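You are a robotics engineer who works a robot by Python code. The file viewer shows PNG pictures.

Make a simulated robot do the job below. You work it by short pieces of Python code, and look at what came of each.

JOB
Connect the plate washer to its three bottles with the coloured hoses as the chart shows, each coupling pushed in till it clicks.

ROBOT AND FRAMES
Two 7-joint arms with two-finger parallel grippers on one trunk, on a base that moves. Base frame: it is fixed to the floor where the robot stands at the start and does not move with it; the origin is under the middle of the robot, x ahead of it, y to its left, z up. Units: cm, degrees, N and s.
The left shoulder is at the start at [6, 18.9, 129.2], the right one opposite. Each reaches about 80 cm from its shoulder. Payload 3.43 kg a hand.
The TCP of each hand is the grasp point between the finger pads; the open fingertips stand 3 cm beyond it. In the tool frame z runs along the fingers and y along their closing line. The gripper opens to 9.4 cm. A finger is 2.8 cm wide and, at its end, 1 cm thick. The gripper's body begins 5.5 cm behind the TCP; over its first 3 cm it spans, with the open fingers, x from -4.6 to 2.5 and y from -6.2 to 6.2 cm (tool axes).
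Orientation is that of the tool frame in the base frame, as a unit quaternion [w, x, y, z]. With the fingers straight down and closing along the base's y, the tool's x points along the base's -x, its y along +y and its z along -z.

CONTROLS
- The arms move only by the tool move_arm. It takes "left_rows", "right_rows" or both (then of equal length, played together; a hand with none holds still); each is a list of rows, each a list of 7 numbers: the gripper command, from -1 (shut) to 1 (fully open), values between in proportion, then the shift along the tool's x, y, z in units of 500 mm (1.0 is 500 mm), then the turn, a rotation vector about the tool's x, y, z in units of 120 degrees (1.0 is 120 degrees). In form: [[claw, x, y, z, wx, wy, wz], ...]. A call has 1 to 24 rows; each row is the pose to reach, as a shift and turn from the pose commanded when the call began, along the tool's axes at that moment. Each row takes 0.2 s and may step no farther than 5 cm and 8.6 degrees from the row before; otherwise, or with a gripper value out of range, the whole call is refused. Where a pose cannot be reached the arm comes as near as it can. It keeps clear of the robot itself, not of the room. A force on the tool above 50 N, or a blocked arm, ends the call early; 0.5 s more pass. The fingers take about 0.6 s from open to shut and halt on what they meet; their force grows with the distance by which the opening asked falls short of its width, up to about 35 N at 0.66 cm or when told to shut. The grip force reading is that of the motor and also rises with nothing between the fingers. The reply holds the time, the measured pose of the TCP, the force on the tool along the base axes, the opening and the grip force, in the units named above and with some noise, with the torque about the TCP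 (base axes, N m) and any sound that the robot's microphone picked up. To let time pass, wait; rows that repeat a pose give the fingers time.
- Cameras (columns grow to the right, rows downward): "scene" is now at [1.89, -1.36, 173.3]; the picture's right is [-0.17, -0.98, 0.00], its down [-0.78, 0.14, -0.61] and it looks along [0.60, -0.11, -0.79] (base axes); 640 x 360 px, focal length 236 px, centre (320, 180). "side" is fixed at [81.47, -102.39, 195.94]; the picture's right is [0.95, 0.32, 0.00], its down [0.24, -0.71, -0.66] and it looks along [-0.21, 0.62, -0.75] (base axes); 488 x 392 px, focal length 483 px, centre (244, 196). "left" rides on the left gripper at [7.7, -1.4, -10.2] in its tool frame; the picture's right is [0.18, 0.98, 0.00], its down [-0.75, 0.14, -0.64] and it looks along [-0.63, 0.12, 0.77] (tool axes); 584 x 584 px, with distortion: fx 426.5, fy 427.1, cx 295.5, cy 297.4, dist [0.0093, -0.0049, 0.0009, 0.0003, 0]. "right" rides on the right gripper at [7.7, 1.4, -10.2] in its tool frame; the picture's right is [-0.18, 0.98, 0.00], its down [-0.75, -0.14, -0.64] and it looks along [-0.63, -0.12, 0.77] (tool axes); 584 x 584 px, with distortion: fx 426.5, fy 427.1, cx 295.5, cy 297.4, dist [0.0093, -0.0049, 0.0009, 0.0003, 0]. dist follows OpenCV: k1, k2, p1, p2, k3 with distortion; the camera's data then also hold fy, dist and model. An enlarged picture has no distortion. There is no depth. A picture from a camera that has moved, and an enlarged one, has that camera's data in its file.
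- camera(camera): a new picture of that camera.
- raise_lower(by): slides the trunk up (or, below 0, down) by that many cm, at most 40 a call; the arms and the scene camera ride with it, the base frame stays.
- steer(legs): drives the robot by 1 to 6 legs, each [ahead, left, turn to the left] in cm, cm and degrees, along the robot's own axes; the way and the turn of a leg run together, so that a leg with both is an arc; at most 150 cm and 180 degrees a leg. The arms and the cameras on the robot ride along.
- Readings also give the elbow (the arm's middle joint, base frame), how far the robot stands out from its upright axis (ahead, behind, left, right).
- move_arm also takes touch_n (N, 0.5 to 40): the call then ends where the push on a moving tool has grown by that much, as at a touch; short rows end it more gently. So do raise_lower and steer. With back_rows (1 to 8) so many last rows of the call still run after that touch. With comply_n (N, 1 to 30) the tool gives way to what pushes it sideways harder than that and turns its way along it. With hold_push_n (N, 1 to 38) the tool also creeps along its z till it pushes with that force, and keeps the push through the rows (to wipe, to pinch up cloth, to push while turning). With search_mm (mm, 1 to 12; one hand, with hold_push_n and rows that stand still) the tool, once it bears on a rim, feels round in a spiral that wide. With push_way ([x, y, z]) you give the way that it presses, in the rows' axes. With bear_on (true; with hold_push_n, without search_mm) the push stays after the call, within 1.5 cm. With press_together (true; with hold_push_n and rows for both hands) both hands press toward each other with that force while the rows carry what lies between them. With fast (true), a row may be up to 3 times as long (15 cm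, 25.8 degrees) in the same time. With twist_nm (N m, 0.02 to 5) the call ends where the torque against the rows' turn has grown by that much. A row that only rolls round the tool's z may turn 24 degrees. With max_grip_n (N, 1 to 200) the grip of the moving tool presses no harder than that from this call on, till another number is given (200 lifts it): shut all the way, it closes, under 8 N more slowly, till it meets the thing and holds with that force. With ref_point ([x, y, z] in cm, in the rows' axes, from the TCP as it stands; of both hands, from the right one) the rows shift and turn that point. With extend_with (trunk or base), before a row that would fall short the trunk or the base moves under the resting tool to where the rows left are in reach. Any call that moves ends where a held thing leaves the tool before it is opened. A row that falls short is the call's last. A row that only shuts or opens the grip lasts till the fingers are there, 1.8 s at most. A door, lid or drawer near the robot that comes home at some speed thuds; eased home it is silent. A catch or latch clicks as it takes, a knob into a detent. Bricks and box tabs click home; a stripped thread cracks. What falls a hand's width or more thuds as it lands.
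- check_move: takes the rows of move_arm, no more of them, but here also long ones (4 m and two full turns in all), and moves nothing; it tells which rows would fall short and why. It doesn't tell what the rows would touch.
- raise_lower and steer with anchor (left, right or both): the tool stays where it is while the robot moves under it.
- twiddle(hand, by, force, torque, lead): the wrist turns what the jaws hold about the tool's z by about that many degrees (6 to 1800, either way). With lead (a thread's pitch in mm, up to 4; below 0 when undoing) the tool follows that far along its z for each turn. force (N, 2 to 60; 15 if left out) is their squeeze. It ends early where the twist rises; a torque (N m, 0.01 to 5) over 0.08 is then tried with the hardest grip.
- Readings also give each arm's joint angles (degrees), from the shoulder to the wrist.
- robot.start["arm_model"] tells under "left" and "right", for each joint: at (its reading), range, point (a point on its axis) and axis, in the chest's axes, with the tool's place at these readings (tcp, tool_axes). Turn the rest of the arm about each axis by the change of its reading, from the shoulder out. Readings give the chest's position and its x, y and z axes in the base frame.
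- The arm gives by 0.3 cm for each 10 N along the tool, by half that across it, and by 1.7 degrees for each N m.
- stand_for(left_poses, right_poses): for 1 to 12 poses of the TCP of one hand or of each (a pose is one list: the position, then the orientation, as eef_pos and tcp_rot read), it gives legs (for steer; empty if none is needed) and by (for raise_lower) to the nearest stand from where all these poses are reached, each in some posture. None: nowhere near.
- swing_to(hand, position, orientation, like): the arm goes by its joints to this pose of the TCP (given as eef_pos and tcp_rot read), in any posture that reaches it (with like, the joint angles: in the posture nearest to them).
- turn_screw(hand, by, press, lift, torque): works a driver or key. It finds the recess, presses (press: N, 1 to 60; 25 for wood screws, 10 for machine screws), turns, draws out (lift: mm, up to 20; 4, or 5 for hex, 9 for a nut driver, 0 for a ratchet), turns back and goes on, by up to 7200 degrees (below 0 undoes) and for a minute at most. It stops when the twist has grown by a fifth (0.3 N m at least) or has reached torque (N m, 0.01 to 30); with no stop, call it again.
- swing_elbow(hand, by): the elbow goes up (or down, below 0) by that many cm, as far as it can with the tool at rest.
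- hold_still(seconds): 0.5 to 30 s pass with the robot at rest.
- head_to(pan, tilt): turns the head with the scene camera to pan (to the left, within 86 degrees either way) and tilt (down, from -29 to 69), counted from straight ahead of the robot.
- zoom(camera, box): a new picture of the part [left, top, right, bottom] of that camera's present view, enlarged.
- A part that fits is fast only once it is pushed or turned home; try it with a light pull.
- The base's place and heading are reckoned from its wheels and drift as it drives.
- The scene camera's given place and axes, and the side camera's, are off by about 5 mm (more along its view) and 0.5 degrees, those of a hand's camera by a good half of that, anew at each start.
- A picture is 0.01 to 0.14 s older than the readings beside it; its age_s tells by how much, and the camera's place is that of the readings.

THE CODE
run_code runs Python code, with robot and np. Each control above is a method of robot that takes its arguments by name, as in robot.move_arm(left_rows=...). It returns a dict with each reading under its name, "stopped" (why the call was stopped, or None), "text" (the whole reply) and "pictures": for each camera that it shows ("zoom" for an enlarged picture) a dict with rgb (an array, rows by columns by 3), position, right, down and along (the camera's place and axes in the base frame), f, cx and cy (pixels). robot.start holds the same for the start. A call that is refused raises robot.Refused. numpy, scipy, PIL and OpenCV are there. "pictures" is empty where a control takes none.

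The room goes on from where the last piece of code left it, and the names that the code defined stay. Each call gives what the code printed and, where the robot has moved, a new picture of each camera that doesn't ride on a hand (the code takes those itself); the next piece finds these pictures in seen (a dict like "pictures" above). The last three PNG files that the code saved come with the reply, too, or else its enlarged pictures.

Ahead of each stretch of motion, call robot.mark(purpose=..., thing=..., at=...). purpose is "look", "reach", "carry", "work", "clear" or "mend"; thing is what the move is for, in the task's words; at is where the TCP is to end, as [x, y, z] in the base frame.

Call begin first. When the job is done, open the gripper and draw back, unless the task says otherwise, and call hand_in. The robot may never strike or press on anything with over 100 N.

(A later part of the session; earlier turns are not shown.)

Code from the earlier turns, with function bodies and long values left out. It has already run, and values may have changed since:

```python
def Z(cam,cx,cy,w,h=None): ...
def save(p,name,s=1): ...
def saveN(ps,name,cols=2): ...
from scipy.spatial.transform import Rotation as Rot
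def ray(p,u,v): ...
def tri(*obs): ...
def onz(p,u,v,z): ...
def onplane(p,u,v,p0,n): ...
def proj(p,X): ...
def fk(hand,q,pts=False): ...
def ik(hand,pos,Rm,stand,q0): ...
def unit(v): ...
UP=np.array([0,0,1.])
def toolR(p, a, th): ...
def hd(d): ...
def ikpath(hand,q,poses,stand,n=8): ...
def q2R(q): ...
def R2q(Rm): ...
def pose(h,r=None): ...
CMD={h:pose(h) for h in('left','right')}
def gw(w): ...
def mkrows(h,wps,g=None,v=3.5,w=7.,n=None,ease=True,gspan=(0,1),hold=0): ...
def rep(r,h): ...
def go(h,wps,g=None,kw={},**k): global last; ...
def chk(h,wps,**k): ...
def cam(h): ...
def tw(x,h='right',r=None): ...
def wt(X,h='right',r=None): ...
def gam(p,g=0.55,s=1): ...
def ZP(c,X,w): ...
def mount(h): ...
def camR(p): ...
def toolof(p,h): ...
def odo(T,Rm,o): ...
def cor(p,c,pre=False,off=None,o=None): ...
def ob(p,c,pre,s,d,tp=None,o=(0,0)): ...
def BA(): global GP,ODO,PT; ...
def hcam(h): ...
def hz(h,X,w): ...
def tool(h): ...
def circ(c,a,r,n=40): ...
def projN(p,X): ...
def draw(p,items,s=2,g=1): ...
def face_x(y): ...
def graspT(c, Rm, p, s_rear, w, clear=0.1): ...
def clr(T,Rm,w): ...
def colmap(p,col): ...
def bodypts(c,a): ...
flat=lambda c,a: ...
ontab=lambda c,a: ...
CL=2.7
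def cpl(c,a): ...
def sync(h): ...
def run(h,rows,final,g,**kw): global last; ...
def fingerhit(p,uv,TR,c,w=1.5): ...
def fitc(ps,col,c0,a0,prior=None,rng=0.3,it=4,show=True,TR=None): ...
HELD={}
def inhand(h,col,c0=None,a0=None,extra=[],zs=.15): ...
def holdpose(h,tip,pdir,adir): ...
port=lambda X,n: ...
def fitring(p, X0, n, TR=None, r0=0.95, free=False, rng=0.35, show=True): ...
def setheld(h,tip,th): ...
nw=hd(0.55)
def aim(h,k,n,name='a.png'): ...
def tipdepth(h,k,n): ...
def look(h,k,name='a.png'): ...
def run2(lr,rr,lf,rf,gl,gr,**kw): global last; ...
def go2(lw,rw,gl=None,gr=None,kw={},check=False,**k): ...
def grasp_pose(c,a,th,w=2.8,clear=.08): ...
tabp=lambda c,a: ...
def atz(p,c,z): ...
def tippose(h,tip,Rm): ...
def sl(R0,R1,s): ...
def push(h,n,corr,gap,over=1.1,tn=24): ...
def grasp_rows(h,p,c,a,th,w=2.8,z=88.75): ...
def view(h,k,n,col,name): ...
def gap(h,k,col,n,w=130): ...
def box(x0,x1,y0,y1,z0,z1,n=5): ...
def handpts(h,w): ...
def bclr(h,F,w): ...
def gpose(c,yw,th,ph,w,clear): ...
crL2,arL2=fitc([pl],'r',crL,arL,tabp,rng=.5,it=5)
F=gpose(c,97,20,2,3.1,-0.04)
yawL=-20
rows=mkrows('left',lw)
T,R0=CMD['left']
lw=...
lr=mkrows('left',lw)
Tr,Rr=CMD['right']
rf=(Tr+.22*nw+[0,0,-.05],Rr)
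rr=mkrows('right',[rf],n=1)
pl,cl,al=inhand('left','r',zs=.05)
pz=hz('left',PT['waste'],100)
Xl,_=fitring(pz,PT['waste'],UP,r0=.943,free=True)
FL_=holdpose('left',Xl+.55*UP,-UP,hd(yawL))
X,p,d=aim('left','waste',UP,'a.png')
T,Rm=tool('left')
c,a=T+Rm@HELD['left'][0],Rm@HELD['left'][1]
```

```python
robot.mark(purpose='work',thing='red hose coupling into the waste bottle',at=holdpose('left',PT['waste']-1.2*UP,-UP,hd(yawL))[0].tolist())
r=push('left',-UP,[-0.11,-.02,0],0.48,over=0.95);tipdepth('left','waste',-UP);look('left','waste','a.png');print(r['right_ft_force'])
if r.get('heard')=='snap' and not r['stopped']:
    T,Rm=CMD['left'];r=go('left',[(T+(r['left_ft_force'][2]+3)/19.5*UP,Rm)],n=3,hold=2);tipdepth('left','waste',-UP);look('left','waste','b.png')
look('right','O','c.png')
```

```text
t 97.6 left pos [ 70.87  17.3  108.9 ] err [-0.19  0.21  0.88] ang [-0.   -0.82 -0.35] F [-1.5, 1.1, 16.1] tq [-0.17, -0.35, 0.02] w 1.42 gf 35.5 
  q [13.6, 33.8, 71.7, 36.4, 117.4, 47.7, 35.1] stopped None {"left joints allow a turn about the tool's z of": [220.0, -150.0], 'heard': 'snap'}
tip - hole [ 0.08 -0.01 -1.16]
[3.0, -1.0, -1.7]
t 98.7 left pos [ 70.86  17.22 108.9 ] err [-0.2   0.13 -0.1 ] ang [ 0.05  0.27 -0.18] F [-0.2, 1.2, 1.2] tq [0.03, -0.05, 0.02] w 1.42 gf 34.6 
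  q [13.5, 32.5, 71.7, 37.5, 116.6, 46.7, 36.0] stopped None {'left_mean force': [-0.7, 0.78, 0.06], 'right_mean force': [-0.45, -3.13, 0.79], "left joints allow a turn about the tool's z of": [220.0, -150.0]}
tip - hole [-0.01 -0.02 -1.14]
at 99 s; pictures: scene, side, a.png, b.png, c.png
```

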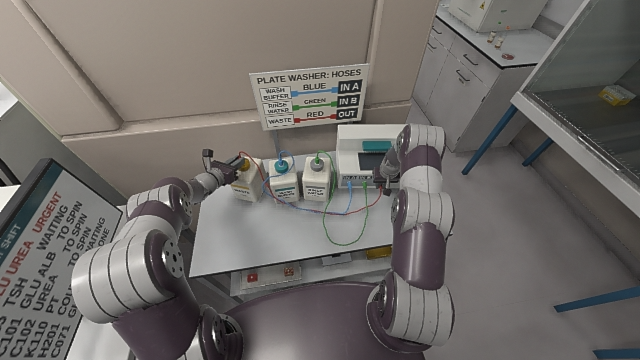

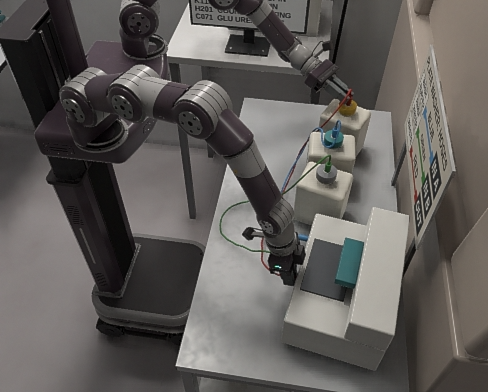

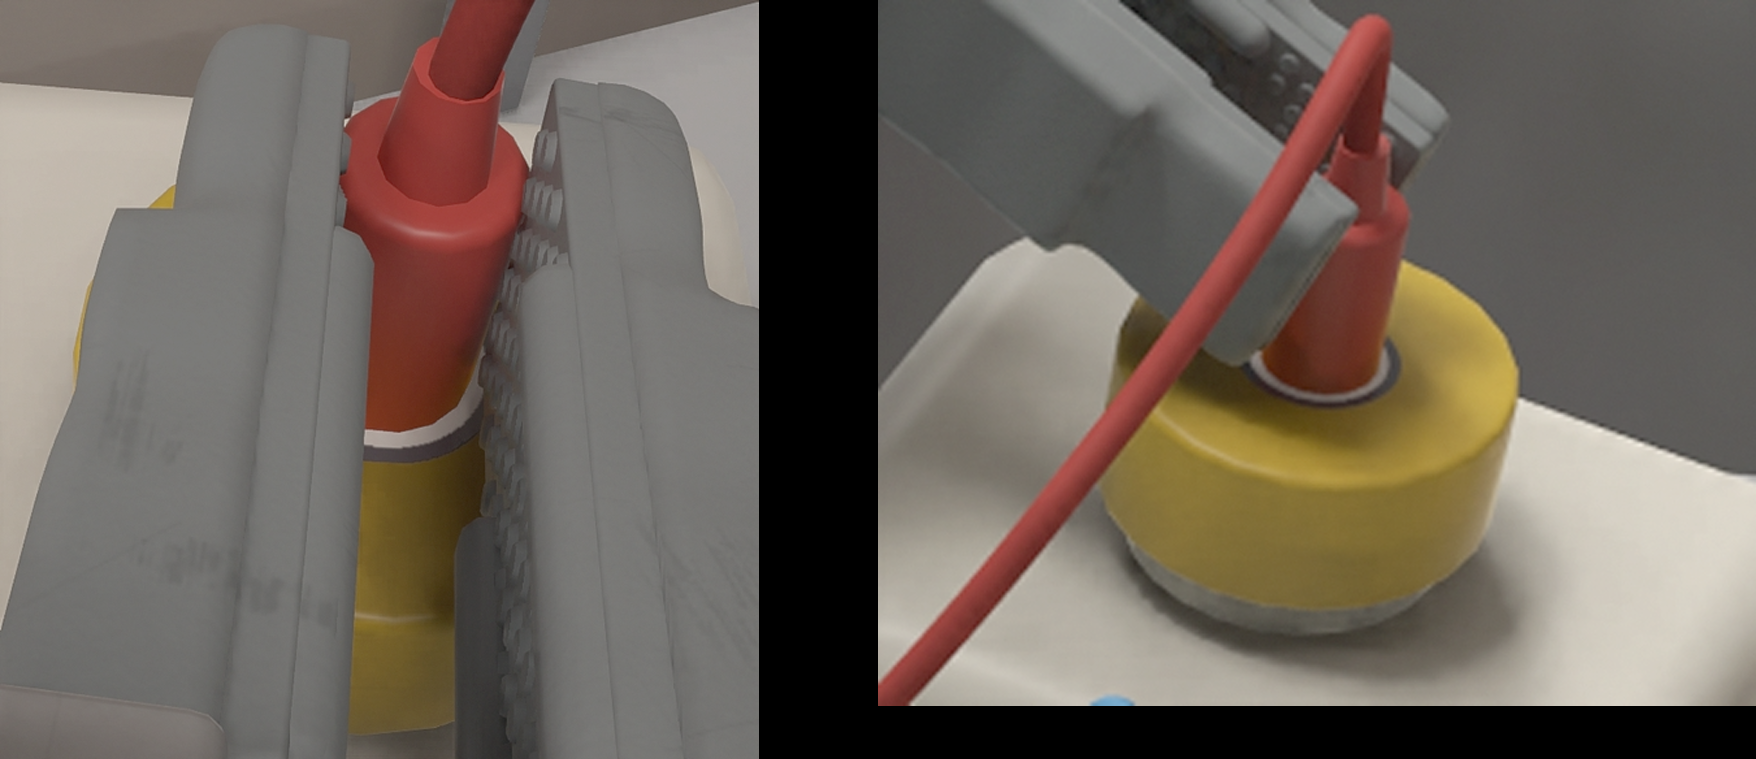

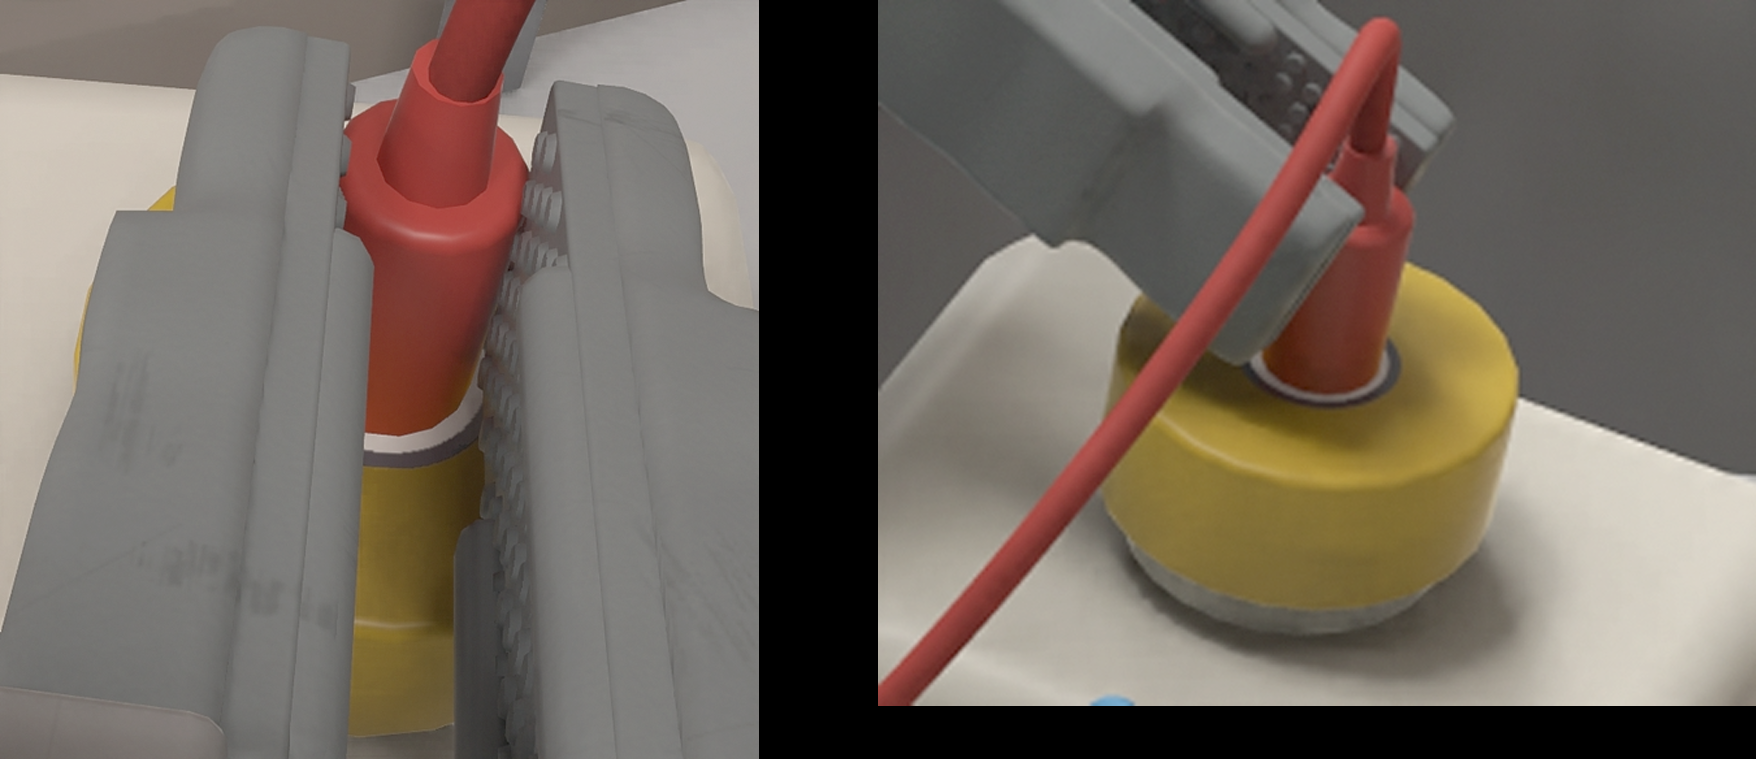

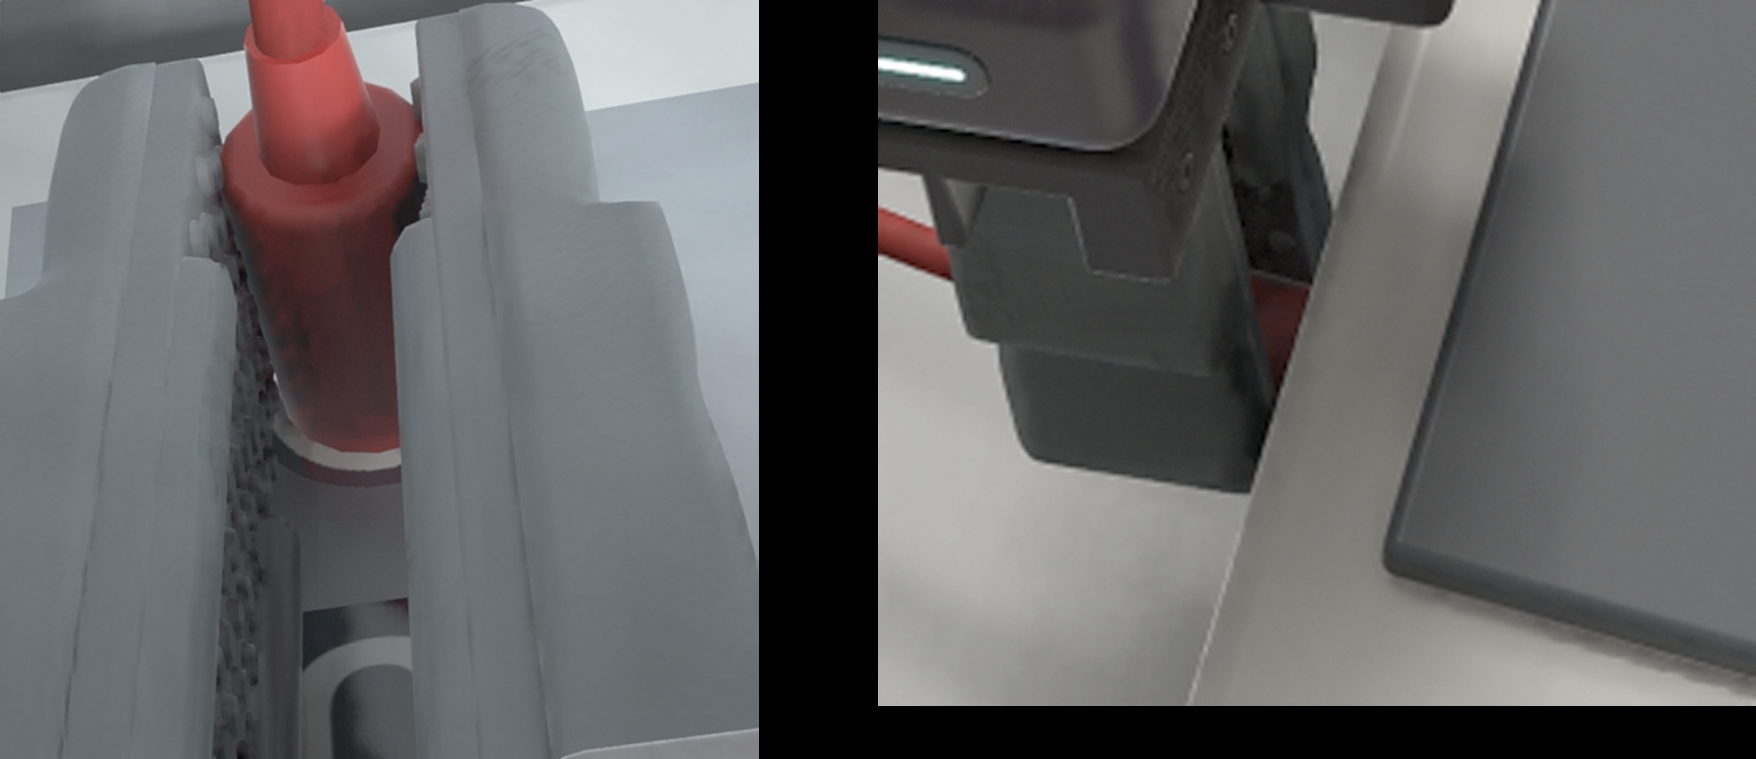

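```python
T,Rm=CMD['left'];r=go('left',[(T+.12*UP,Rm)],n=1,hold=2);tipdepth('left','waste',-UP)
Tr,Rr=CMD['right']
robot.mark(purpose='clear',thing='red hose couplings',at=(T-12*Rm[:,2]+[-2,2,3]).tolist())
go2([(T+.06*UP,Rm)],[(Tr+[0,-.08,0],Rr)],gw(3.1),gw(3.1),v=5)
Tr,Rr=CMD['right'];dB=PT['B']-PT['O'];dB[2]=0;TB=Tr+dB-.3*nw
robot.mark(purpose='mend',thing='green hose coupling in IN B',at=TB.tolist())
go2([(T-4*Rm[:,2],Rm),(T-12*Rm[:,2]+[-2,2,3],Rm)],[(Tr+[-.3,.2,2.6],Rr),(TB+[-.1,-.2,2.6],Rr),(TB,Rr)],v=1.6)
saveN([gam(hz('right',PT['B']-1.5*nw,240),.7,1.3),gam(hz('side',PT['B']-2*nw,60),.7,1.8)],'a.png')
saveN([gap('right','B','g',nw),gap('right','O','r',nw)],'b.png')
c,a=fitc([hz('right',PT['B']-1.5*nw,200)],'g',PT['B']-1.5*nw,nw,lambda c,a:[(c[2]-93.7)/.05]);T_,R_=tool('right');print(R_.T@(c-T_))
saveN([gam(hz('side',PT[k]+1.5*UP,30),.7,1.3) for k in('waste','buffer','rinse')],'c.png',3)
```

```text
t 99.4 left pos [ 70.88  17.21 108.92] err [-0.18  0.12 -0.2 ] ang [ 0.19  0.66 -0.27] F [1.6, 1.1, -5.7] tq [0.14, 0.03, 0.0] w 1.42 gf 35.0 
  q [13.4, 32.0, 71.8, 37.9, 116.5, 46.4, 36.0] stopped None {'left_mean force': [0.72, 0.96, -3.57], 'right_mean force': [-1.06, -3.44, 1.38], "left joints allow a turn about the tool's z of": [220.0, -150.0]}
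tip - hole [ 0.03 -0.07 -1.14]
t 101.0 left pos [ 70.78  17.25 109.01] err [-0.28  0.16 -0.05] ang [-0.04  0.51  0.03] F [-0.2, -0.2, 0.5] tq [0.01, -0.02, -0.01] w 3.11 gf 0.1 
  q [13.4, 31.8, 72.1, 38.1, 116.7, 46.6, 36.0] stopped None {"left joints allow a turn about the tool's z of": [220.0, -150.0], "right joints allow a turn about the tool's z of": [190.0, -150.0]}
t 101.0 right pos [ 71.27 -39.25  96.16] err [0.19 0.07 0.25] ang [ 0.08  0.1  -0.2 ] F [-0.1, -0.6, 0.0] tq [0.0, 0.01, 0.0] w 3.07 gf 0.1 
  q [21.2, 66.4, 2.9, 80.2, 8.0, 18.2, -18.8] stopped None {"left joints allow a turn about the tool's z of": [220.0, -150.0], "right joints allow a turn about the tool's z of": [190.0, -150.0]}
t 104.6 left pos [ 59.06  22.49 115.42] err [ 0.63 -0.47 -0.58] ang [-0.06  0.52 -0.13] F [-0.1, -0.1, -0.7] tq [0.0, -0.02, 0.02] w 3.11 gf 0.1 
  q [29.0, -3.5, 95.0, 47.8, 100.1, 55.2, 43.3] stopped None {'left hand out of reach, approached as far as the arm can': 'row 12 (row 12: joint 3, 6 at its end (1 is at the shoulder); short by 0.5 cm and 0.0 degrees)', "left joints allow a turn about the tool's z of": [210.0, -130.0], "right joints allow a turn about the tool's z of": [180.0, -160.0]}
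t 104.6 right pos [ 70.75 -32.81  96.64] err [0.03 0.   0.73] ang [ 0.08  0.1  -0.2 ] F [-0.2, 0.2, 0.3] tq [0.01, 0.0, 0.0] w 3.07 gf 0.1 
  q [13.4, 65.0, 0.3, 86.6, 3.0, 15.5, -6.6] stopped None {'left hand out of reach, approached as far as the arm can': 'row 12 (row 12: joint 3, 6 at its end (1 is at the shoulder); short by 0.5 cm and 0.0 degrees)', "left joints allow a turn about the tool's z of": [210.0, -130.0], "right joints allow a turn about the tool's z of": [180.0, -160.0]}
ring [ 73.32 -32.93  93.6 ] r 0.943 n 58 med 0.000
fit [ 71.81 -32.94  93.64] [ 1.    0.01 -0.03] yaw 0.4 pitch -1.8 n [109] rms 0.44
B gap 0.16
ring [ 73.38 -39.43  93.6 ] r 0.943 n 56 med 0.000
fit [ 71.98 -39.36  93.64] [ 1.   -0.05 -0.03] yaw -3.1 pitch -1.9 n [109] rms 0.41
O gap 0.05
fit [ 71.82 -32.93  93.64] [ 1.    0.01 -0.05] yaw 0.5 pitch -2.9 n [109] rms 0.47
[-0.5   0.07  3.14]
at 105 s; pictures: scene, side, a.png, b.png, c.png
```

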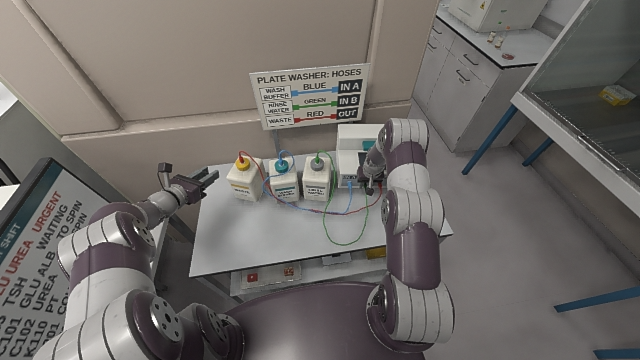

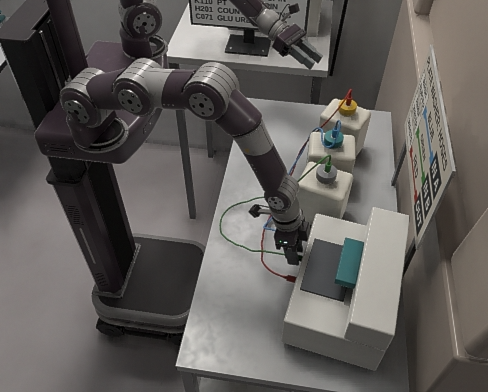

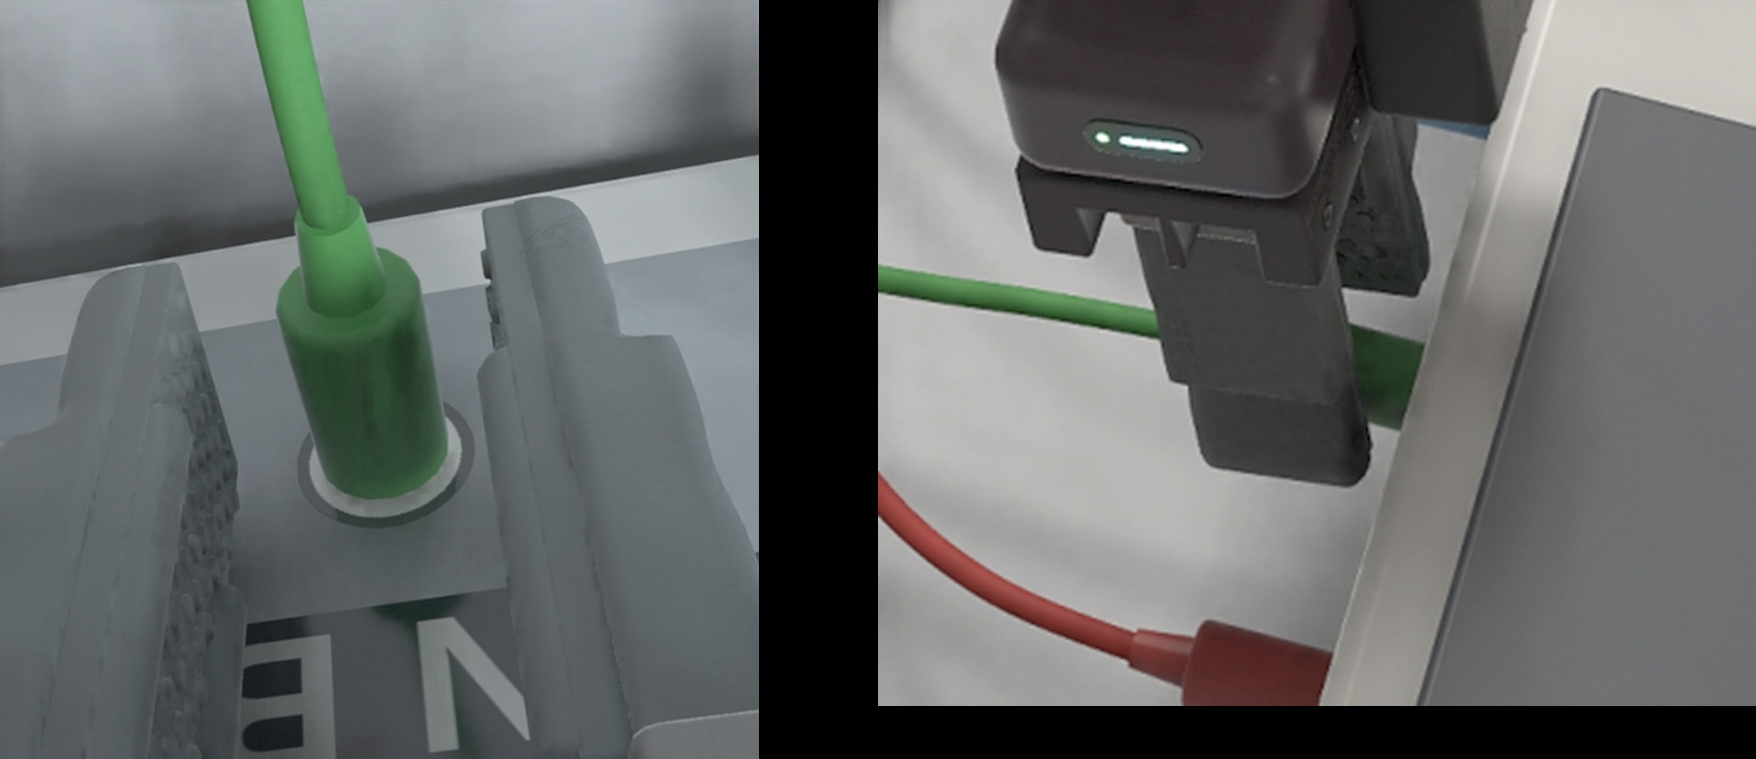

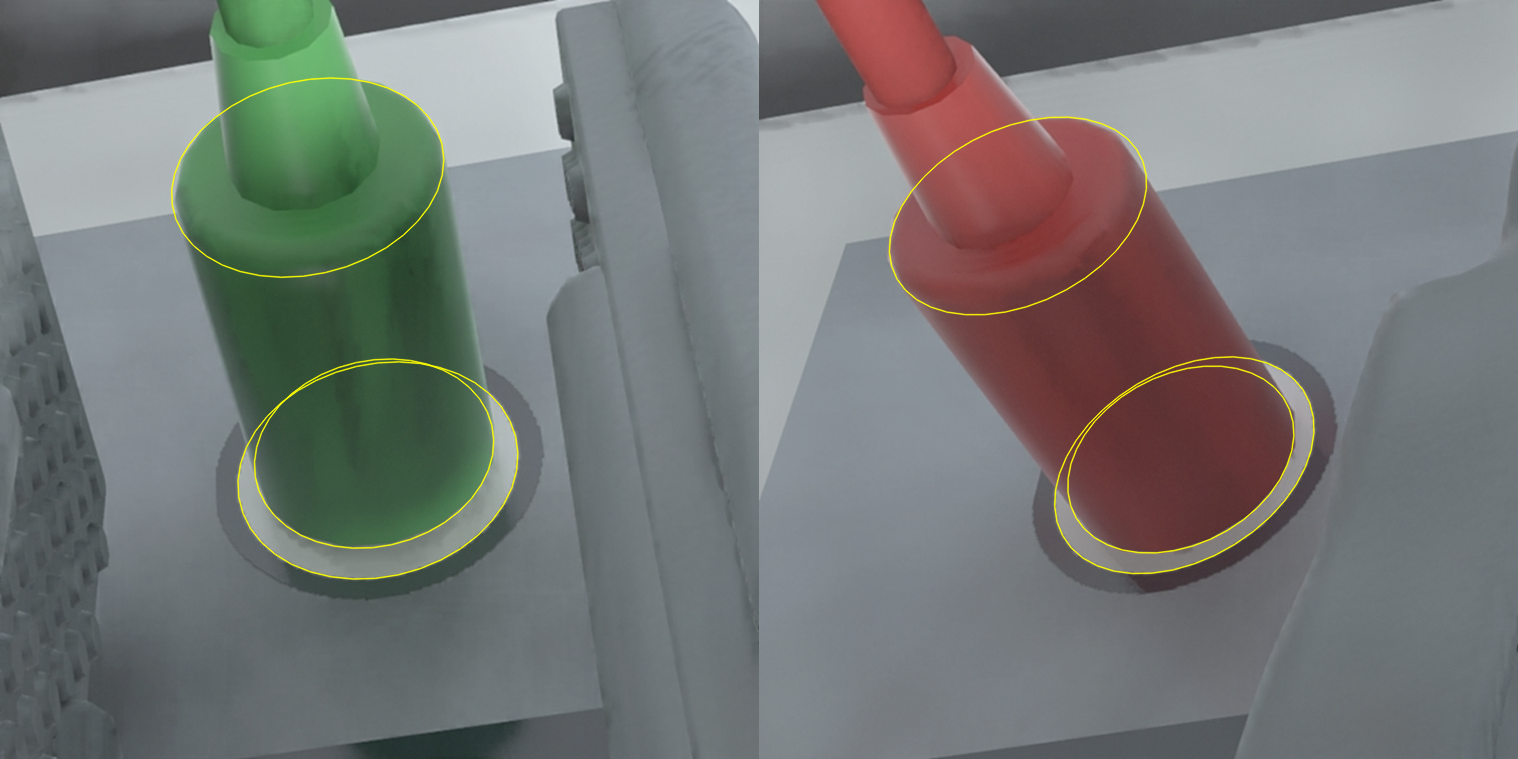

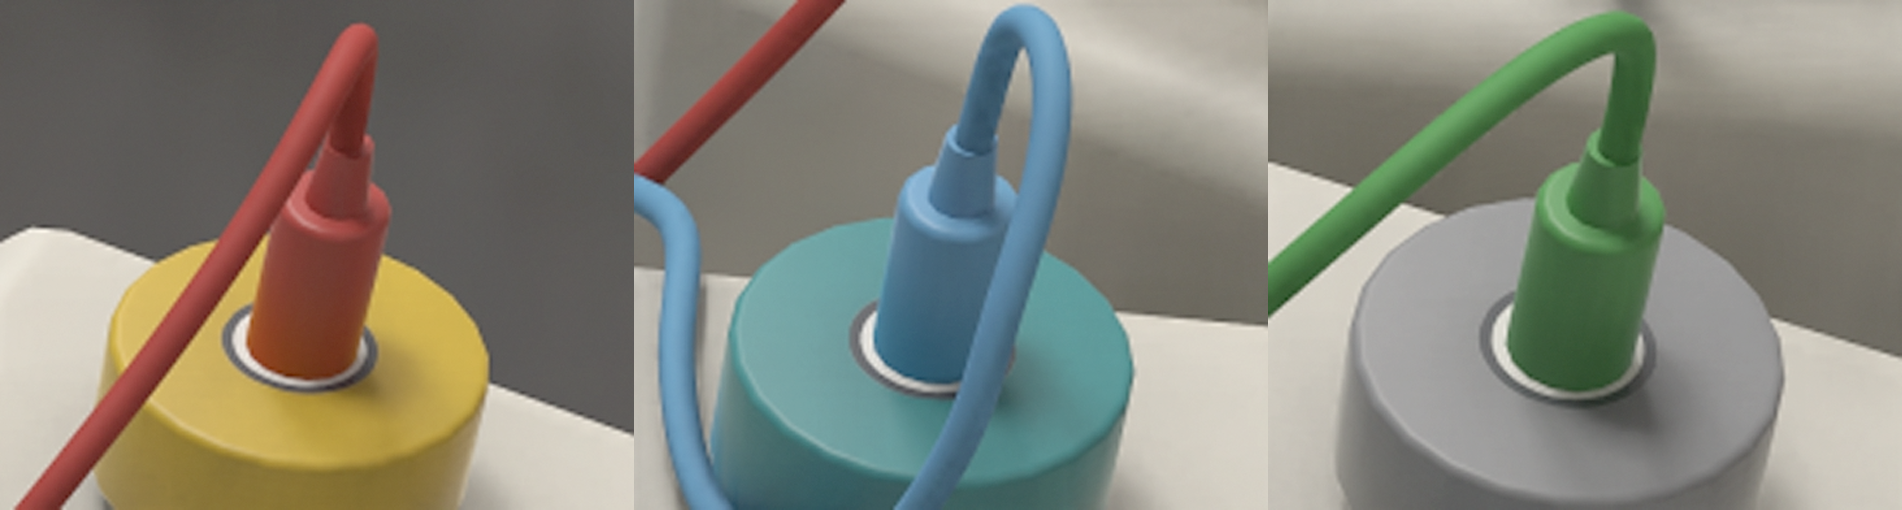

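```python
def reseat(k,col,shift):
    sync('right');T,Rm=CMD['right'];T1=T+np.array(shift)
    rows=mkrows('right',[(T1,Rm)],n=1) if np.linalg.norm(shift)>.05 else []
    rows+=[[-1]+(Rm.T@(T1-T)/50).tolist()+[0,0,0]]
    rows+=[[-1]+(Rm.T@(T1+s*nw-T)/50).tolist()+[0,0,0] for s in(.3,.6,.9,1.15,1.15,1.15)]
    r=run('right',rows,(T1+1.15*nw,Rm),-1)
    T2=T1+.25*nw;rows=mkrows('right',[(T2,Rm)],n=2);rows+=[[gw(3.1)]+rows[-1][1:]]
    run('right',rows,(T2,Rm),gw(3.1))
    return gap('right',k,col,nw)
im=reseat('B','g',[0,.05,-.5])
Tr,Rr=CMD['right'];dA=PT['A']-PT['B'];TA=Tr+dA-.25*nw
saveN([im,gam(hz('scene',PT['A']-3*nw,90),.8,1.5)],'a.png')
```

```text
t 106.5 right pos [ 71.12 -32.76  96.38] err [-0.68  0.19  0.28] ang [-0.01  1.23 -0.16] F [-19.1, -1.1, 6.1] tq [-0.03, 0.34, -0.04] w 1.43 gf 35.7 
  q [13.2, 67.2, -0.6, 83.3, 2.0, 18.9, -5.3] stopped None {'left_mean force': [-0.34, -0.03, 0.38], 'right_mean force': [-18.17, -1.17, 5.5], "right joints allow a turn about the tool's z of": [180.0, -160.0]}
t 107.7 right pos [ 71.04 -32.89  96.24] err [0.14 0.07 0.14] ang [ 0.09 -0.15 -0.03] F [-0.2, 1.1, -0.3] tq [0.02, 0.01, 0.0] w 3.15 gf 0.1 
  q [13.4, 66.0, 0.3, 85.3, 3.0, 15.8, -6.5] stopped None {"right joints allow a turn about the tool's z of": [180.0, -160.0]}
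ring [ 73.32 -32.9   93.76] r 0.943 n 57 med 0.004
fit [ 71.93 -32.91  93.85] [ 1.    0.01 -0.07] yaw 0.6 pitch -4.1 n [92] rms 0.48
B gap 0.04
at 108 s; pictures: scene, side, a.png
```

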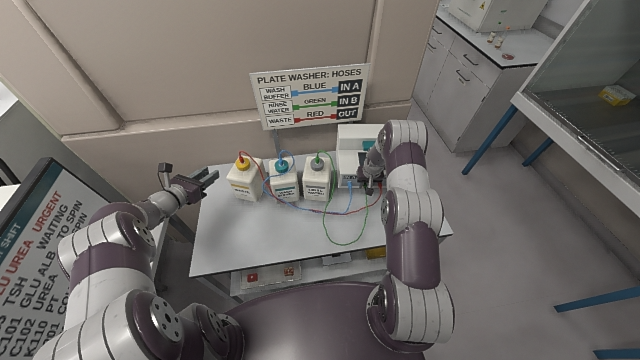

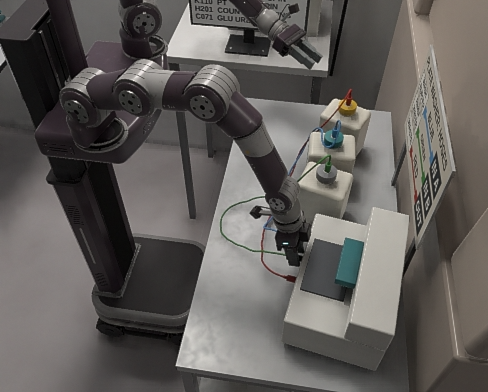

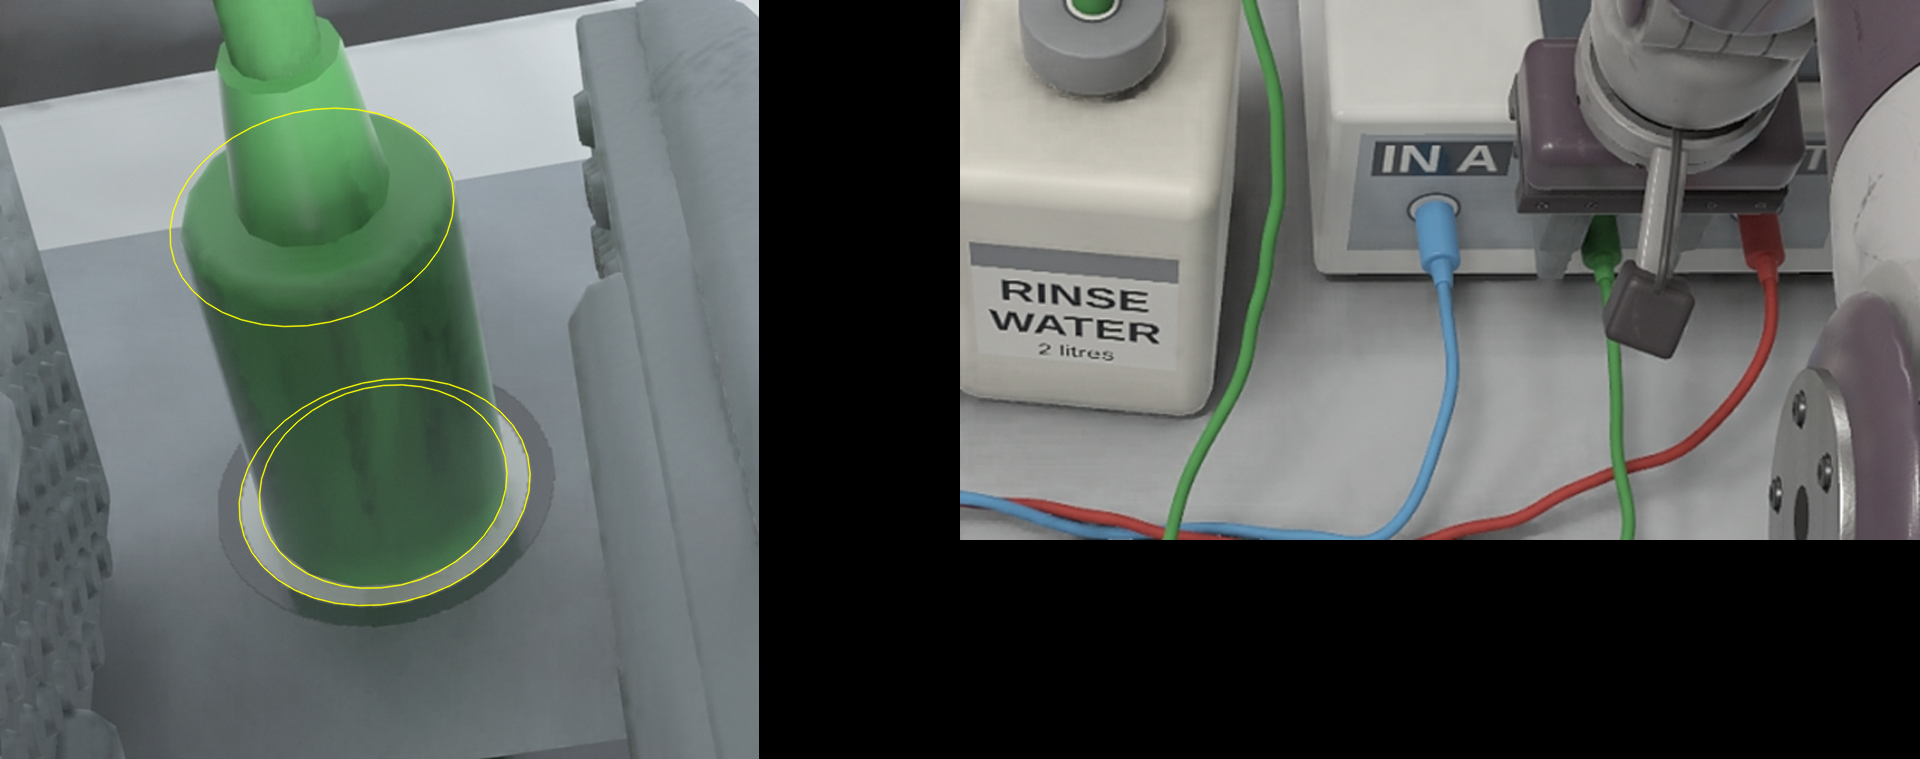

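```python
robot.mark(purpose='mend',thing='blue hose coupling in IN A',at=TA.tolist())
go('right',[(Tr+[-.3,.2,2.5],Rr),(TA+[-.1,-.2,2.5],Rr),(TA,Rr)],v=1.6)
im0=gap('right','A','b',nw)
c,a=fitc([hz('right',PT['A']-1.5*nw,200)],'b',PT['A']-1.5*nw,nw,lambda c,a:[(c[2]-93.7)/.05]);T_,R_=tool('right');ci=R_.T@(c-T_);print(ci)
if abs(ci[1])<.3 and 2.3<ci[2]<3.1 and -.9<ci[0]<-.15:
    im=reseat('A','b',[0,ci[1],0]);saveN([im0,im],'a.png')
else: saveN([im0],'a.png',1)
```

```text
t 109.8 right pos [ 70.79 -26.16  96.24] err [0.2  0.29 0.14] ang [-0.01 -0.04 -0.16] F [-0.2, -0.4, 0.0] tq [-0.02, 0.04, -0.04] w 3.15 gf 0.0 
  q [5.2, 65.2, 1.5, 85.2, -3.7, 15.6, 8.0] stopped None {"right joints allow a turn about the tool's z of": [160.0, -180.0]}
ring [ 73.26 -26.32  93.71] r 0.943 n 59 med 0.004
fit [ 71.72 -26.37  93.78] [ 1.    0.03 -0.05] yaw 1.7 pitch -2.8 n [95] rms 0.44
A gap 0.19
fit [ 71.86 -26.38  93.64] [ 1.    0.03 -0.03] yaw 1.5 pitch -1.5 n [108] rms 0.37
[-0.48 -0.14  2.79]
t 111.6 right pos [ 71.11 -26.25  96.54] err [-0.83  0.13  0.28] ang [-0.    1.09  0.09] F [-17.7, 3.7, 2.0] tq [0.09, 0.27, 0.12] w 1.43 gf 35.2 
  q [5.5, 66.7, 0.6, 82.6, -2.1, 18.8, 5.9] stopped None {'left_mean force': [-0.2, -0.3, -0.07], 'right_mean force': [-16.47, 4.05, 1.94], "right joints allow a turn about the tool's z of": [160.0, -180.0]}
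t 112.7 right pos [ 71.2  -26.3   96.29] err [0.16 0.09 0.03] ang [ 0.   -0.18  0.09] F [-0.8, 0.0, 0.0] tq [-0.01, 0.01, 0.02] w 3.13 gf 0.1 
  q [5.4, 65.3, 1.4, 84.5, -3.2, 16.2, 7.1] stopped None {"right joints allow a turn about the tool's z of": [160.0, -180.0]}
ring [ 73.26 -26.34  93.7 ] r 0.943 n 59 med 0.004
fit [ 71.89 -26.34  93.8 ] [ 1.    0.01 -0.07] yaw 0.3 pitch -4.3 n [106] rms 0.43
A gap 0.02
at 113 s; pictures: scene, side, a.png
```

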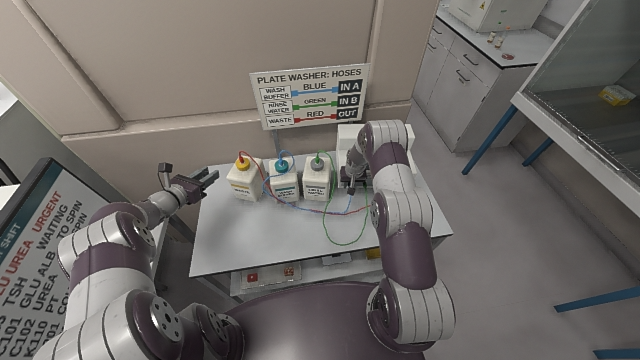

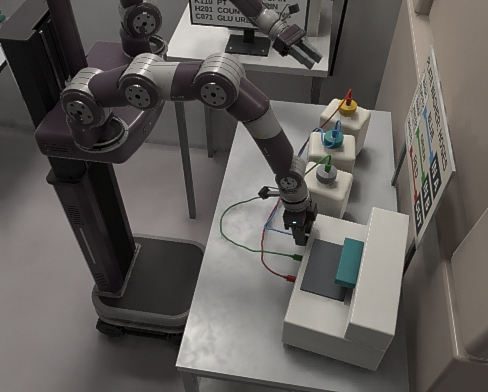

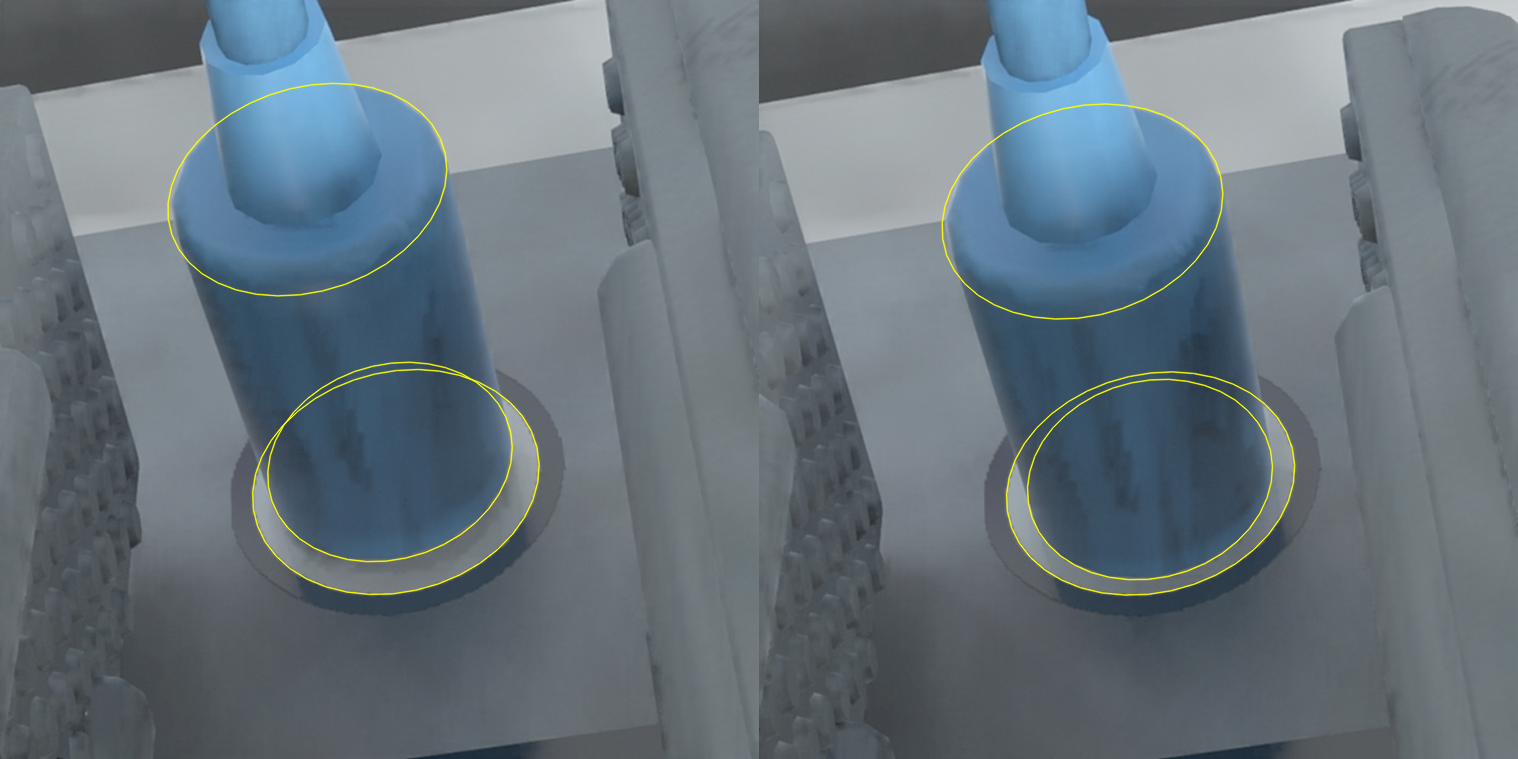

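```python
sync('left');T,Rm=CMD['left'];Tr,Rr=CMD['right']
RL2=Rm@Rot.from_euler('y',-25,degrees=True).as_matrix();print(RL2[:,2])
lw=[(np.array([52,24.5,114.]),RL2)];rw=[(Tr+[-.8,0,4],Rr),(np.array([50,-46,114.]),toolR(hd(0),-UP,0))]
lr=mkrows('left',lw,1.,n=14,gspan=(.3,1));rr=mkrows('right',rw,1.,n=14,gspan=(.3,1))
t=robot.check_move(left_rows=lr,right_rows=rr)['text'];print(t)
if t.startswith('every'):
    robot.mark(purpose='clear',thing='plate washer and bottles',at=[50,-46,114])
    run2(lr,rr,lw[-1],rw[-1],1.,1.)
    saveN([gam(hz('scene',[67,-10,102],230),.8,2.5)],'a.png',1)
    s_=hz('scene',PT['B']-nw,50);saveN([draw(s_,sum([cpl(PT[k]-nw*CL/2,nw)[:1] for k in'ABO'],[]),2.5,.8)],'b.png',1)
    saveN([draw(hz('side',PT[k]+1.5*UP,30),[(PT[k],UP,1.1)],1.3,.7) for k in('waste','buffer','rinse')],'c.png',3)
```

```text
[ 0.67 -0.25 -0.7 ]
every row is in reach
t 116.1 left pos [ 51.7   24.72 113.93] err [-0.3   0.22 -0.07] ang [ 0.01 -0.37  0.24] F [0.1, 0.2, 0.1] tq [0.04, 0.0, -0.04] w 9.41 gf 0.0 
  q [32.8, -6.0, 73.2, 76.2, 76.2, 40.7, 54.3] stopped None {"left joints allow a turn about the tool's z of": [100.0, -140.0], "right joints allow a turn about the tool's z of": [200.0, -140.0]}
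t 116.1 right pos [ 50.1  -46.27 113.7 ] err [ 0.1  -0.27 -0.3 ] ang [ 0.23 -0.23  0.  ] F [0.2, -0.1, 0.3] tq [0.01, 0.0, 0.03] w 9.42 gf 0.0 
  q [38.5, 20.0, 12.3, 116.9, 0.5, 30.7, -28.9] stopped None {"left joints allow a turn about the tool's z of": [100.0, -140.0], "right joints allow a turn about the tool's z of": [200.0, -140.0]}
at 116 s; pictures: scene, side, a.png, b.png, c.png
```

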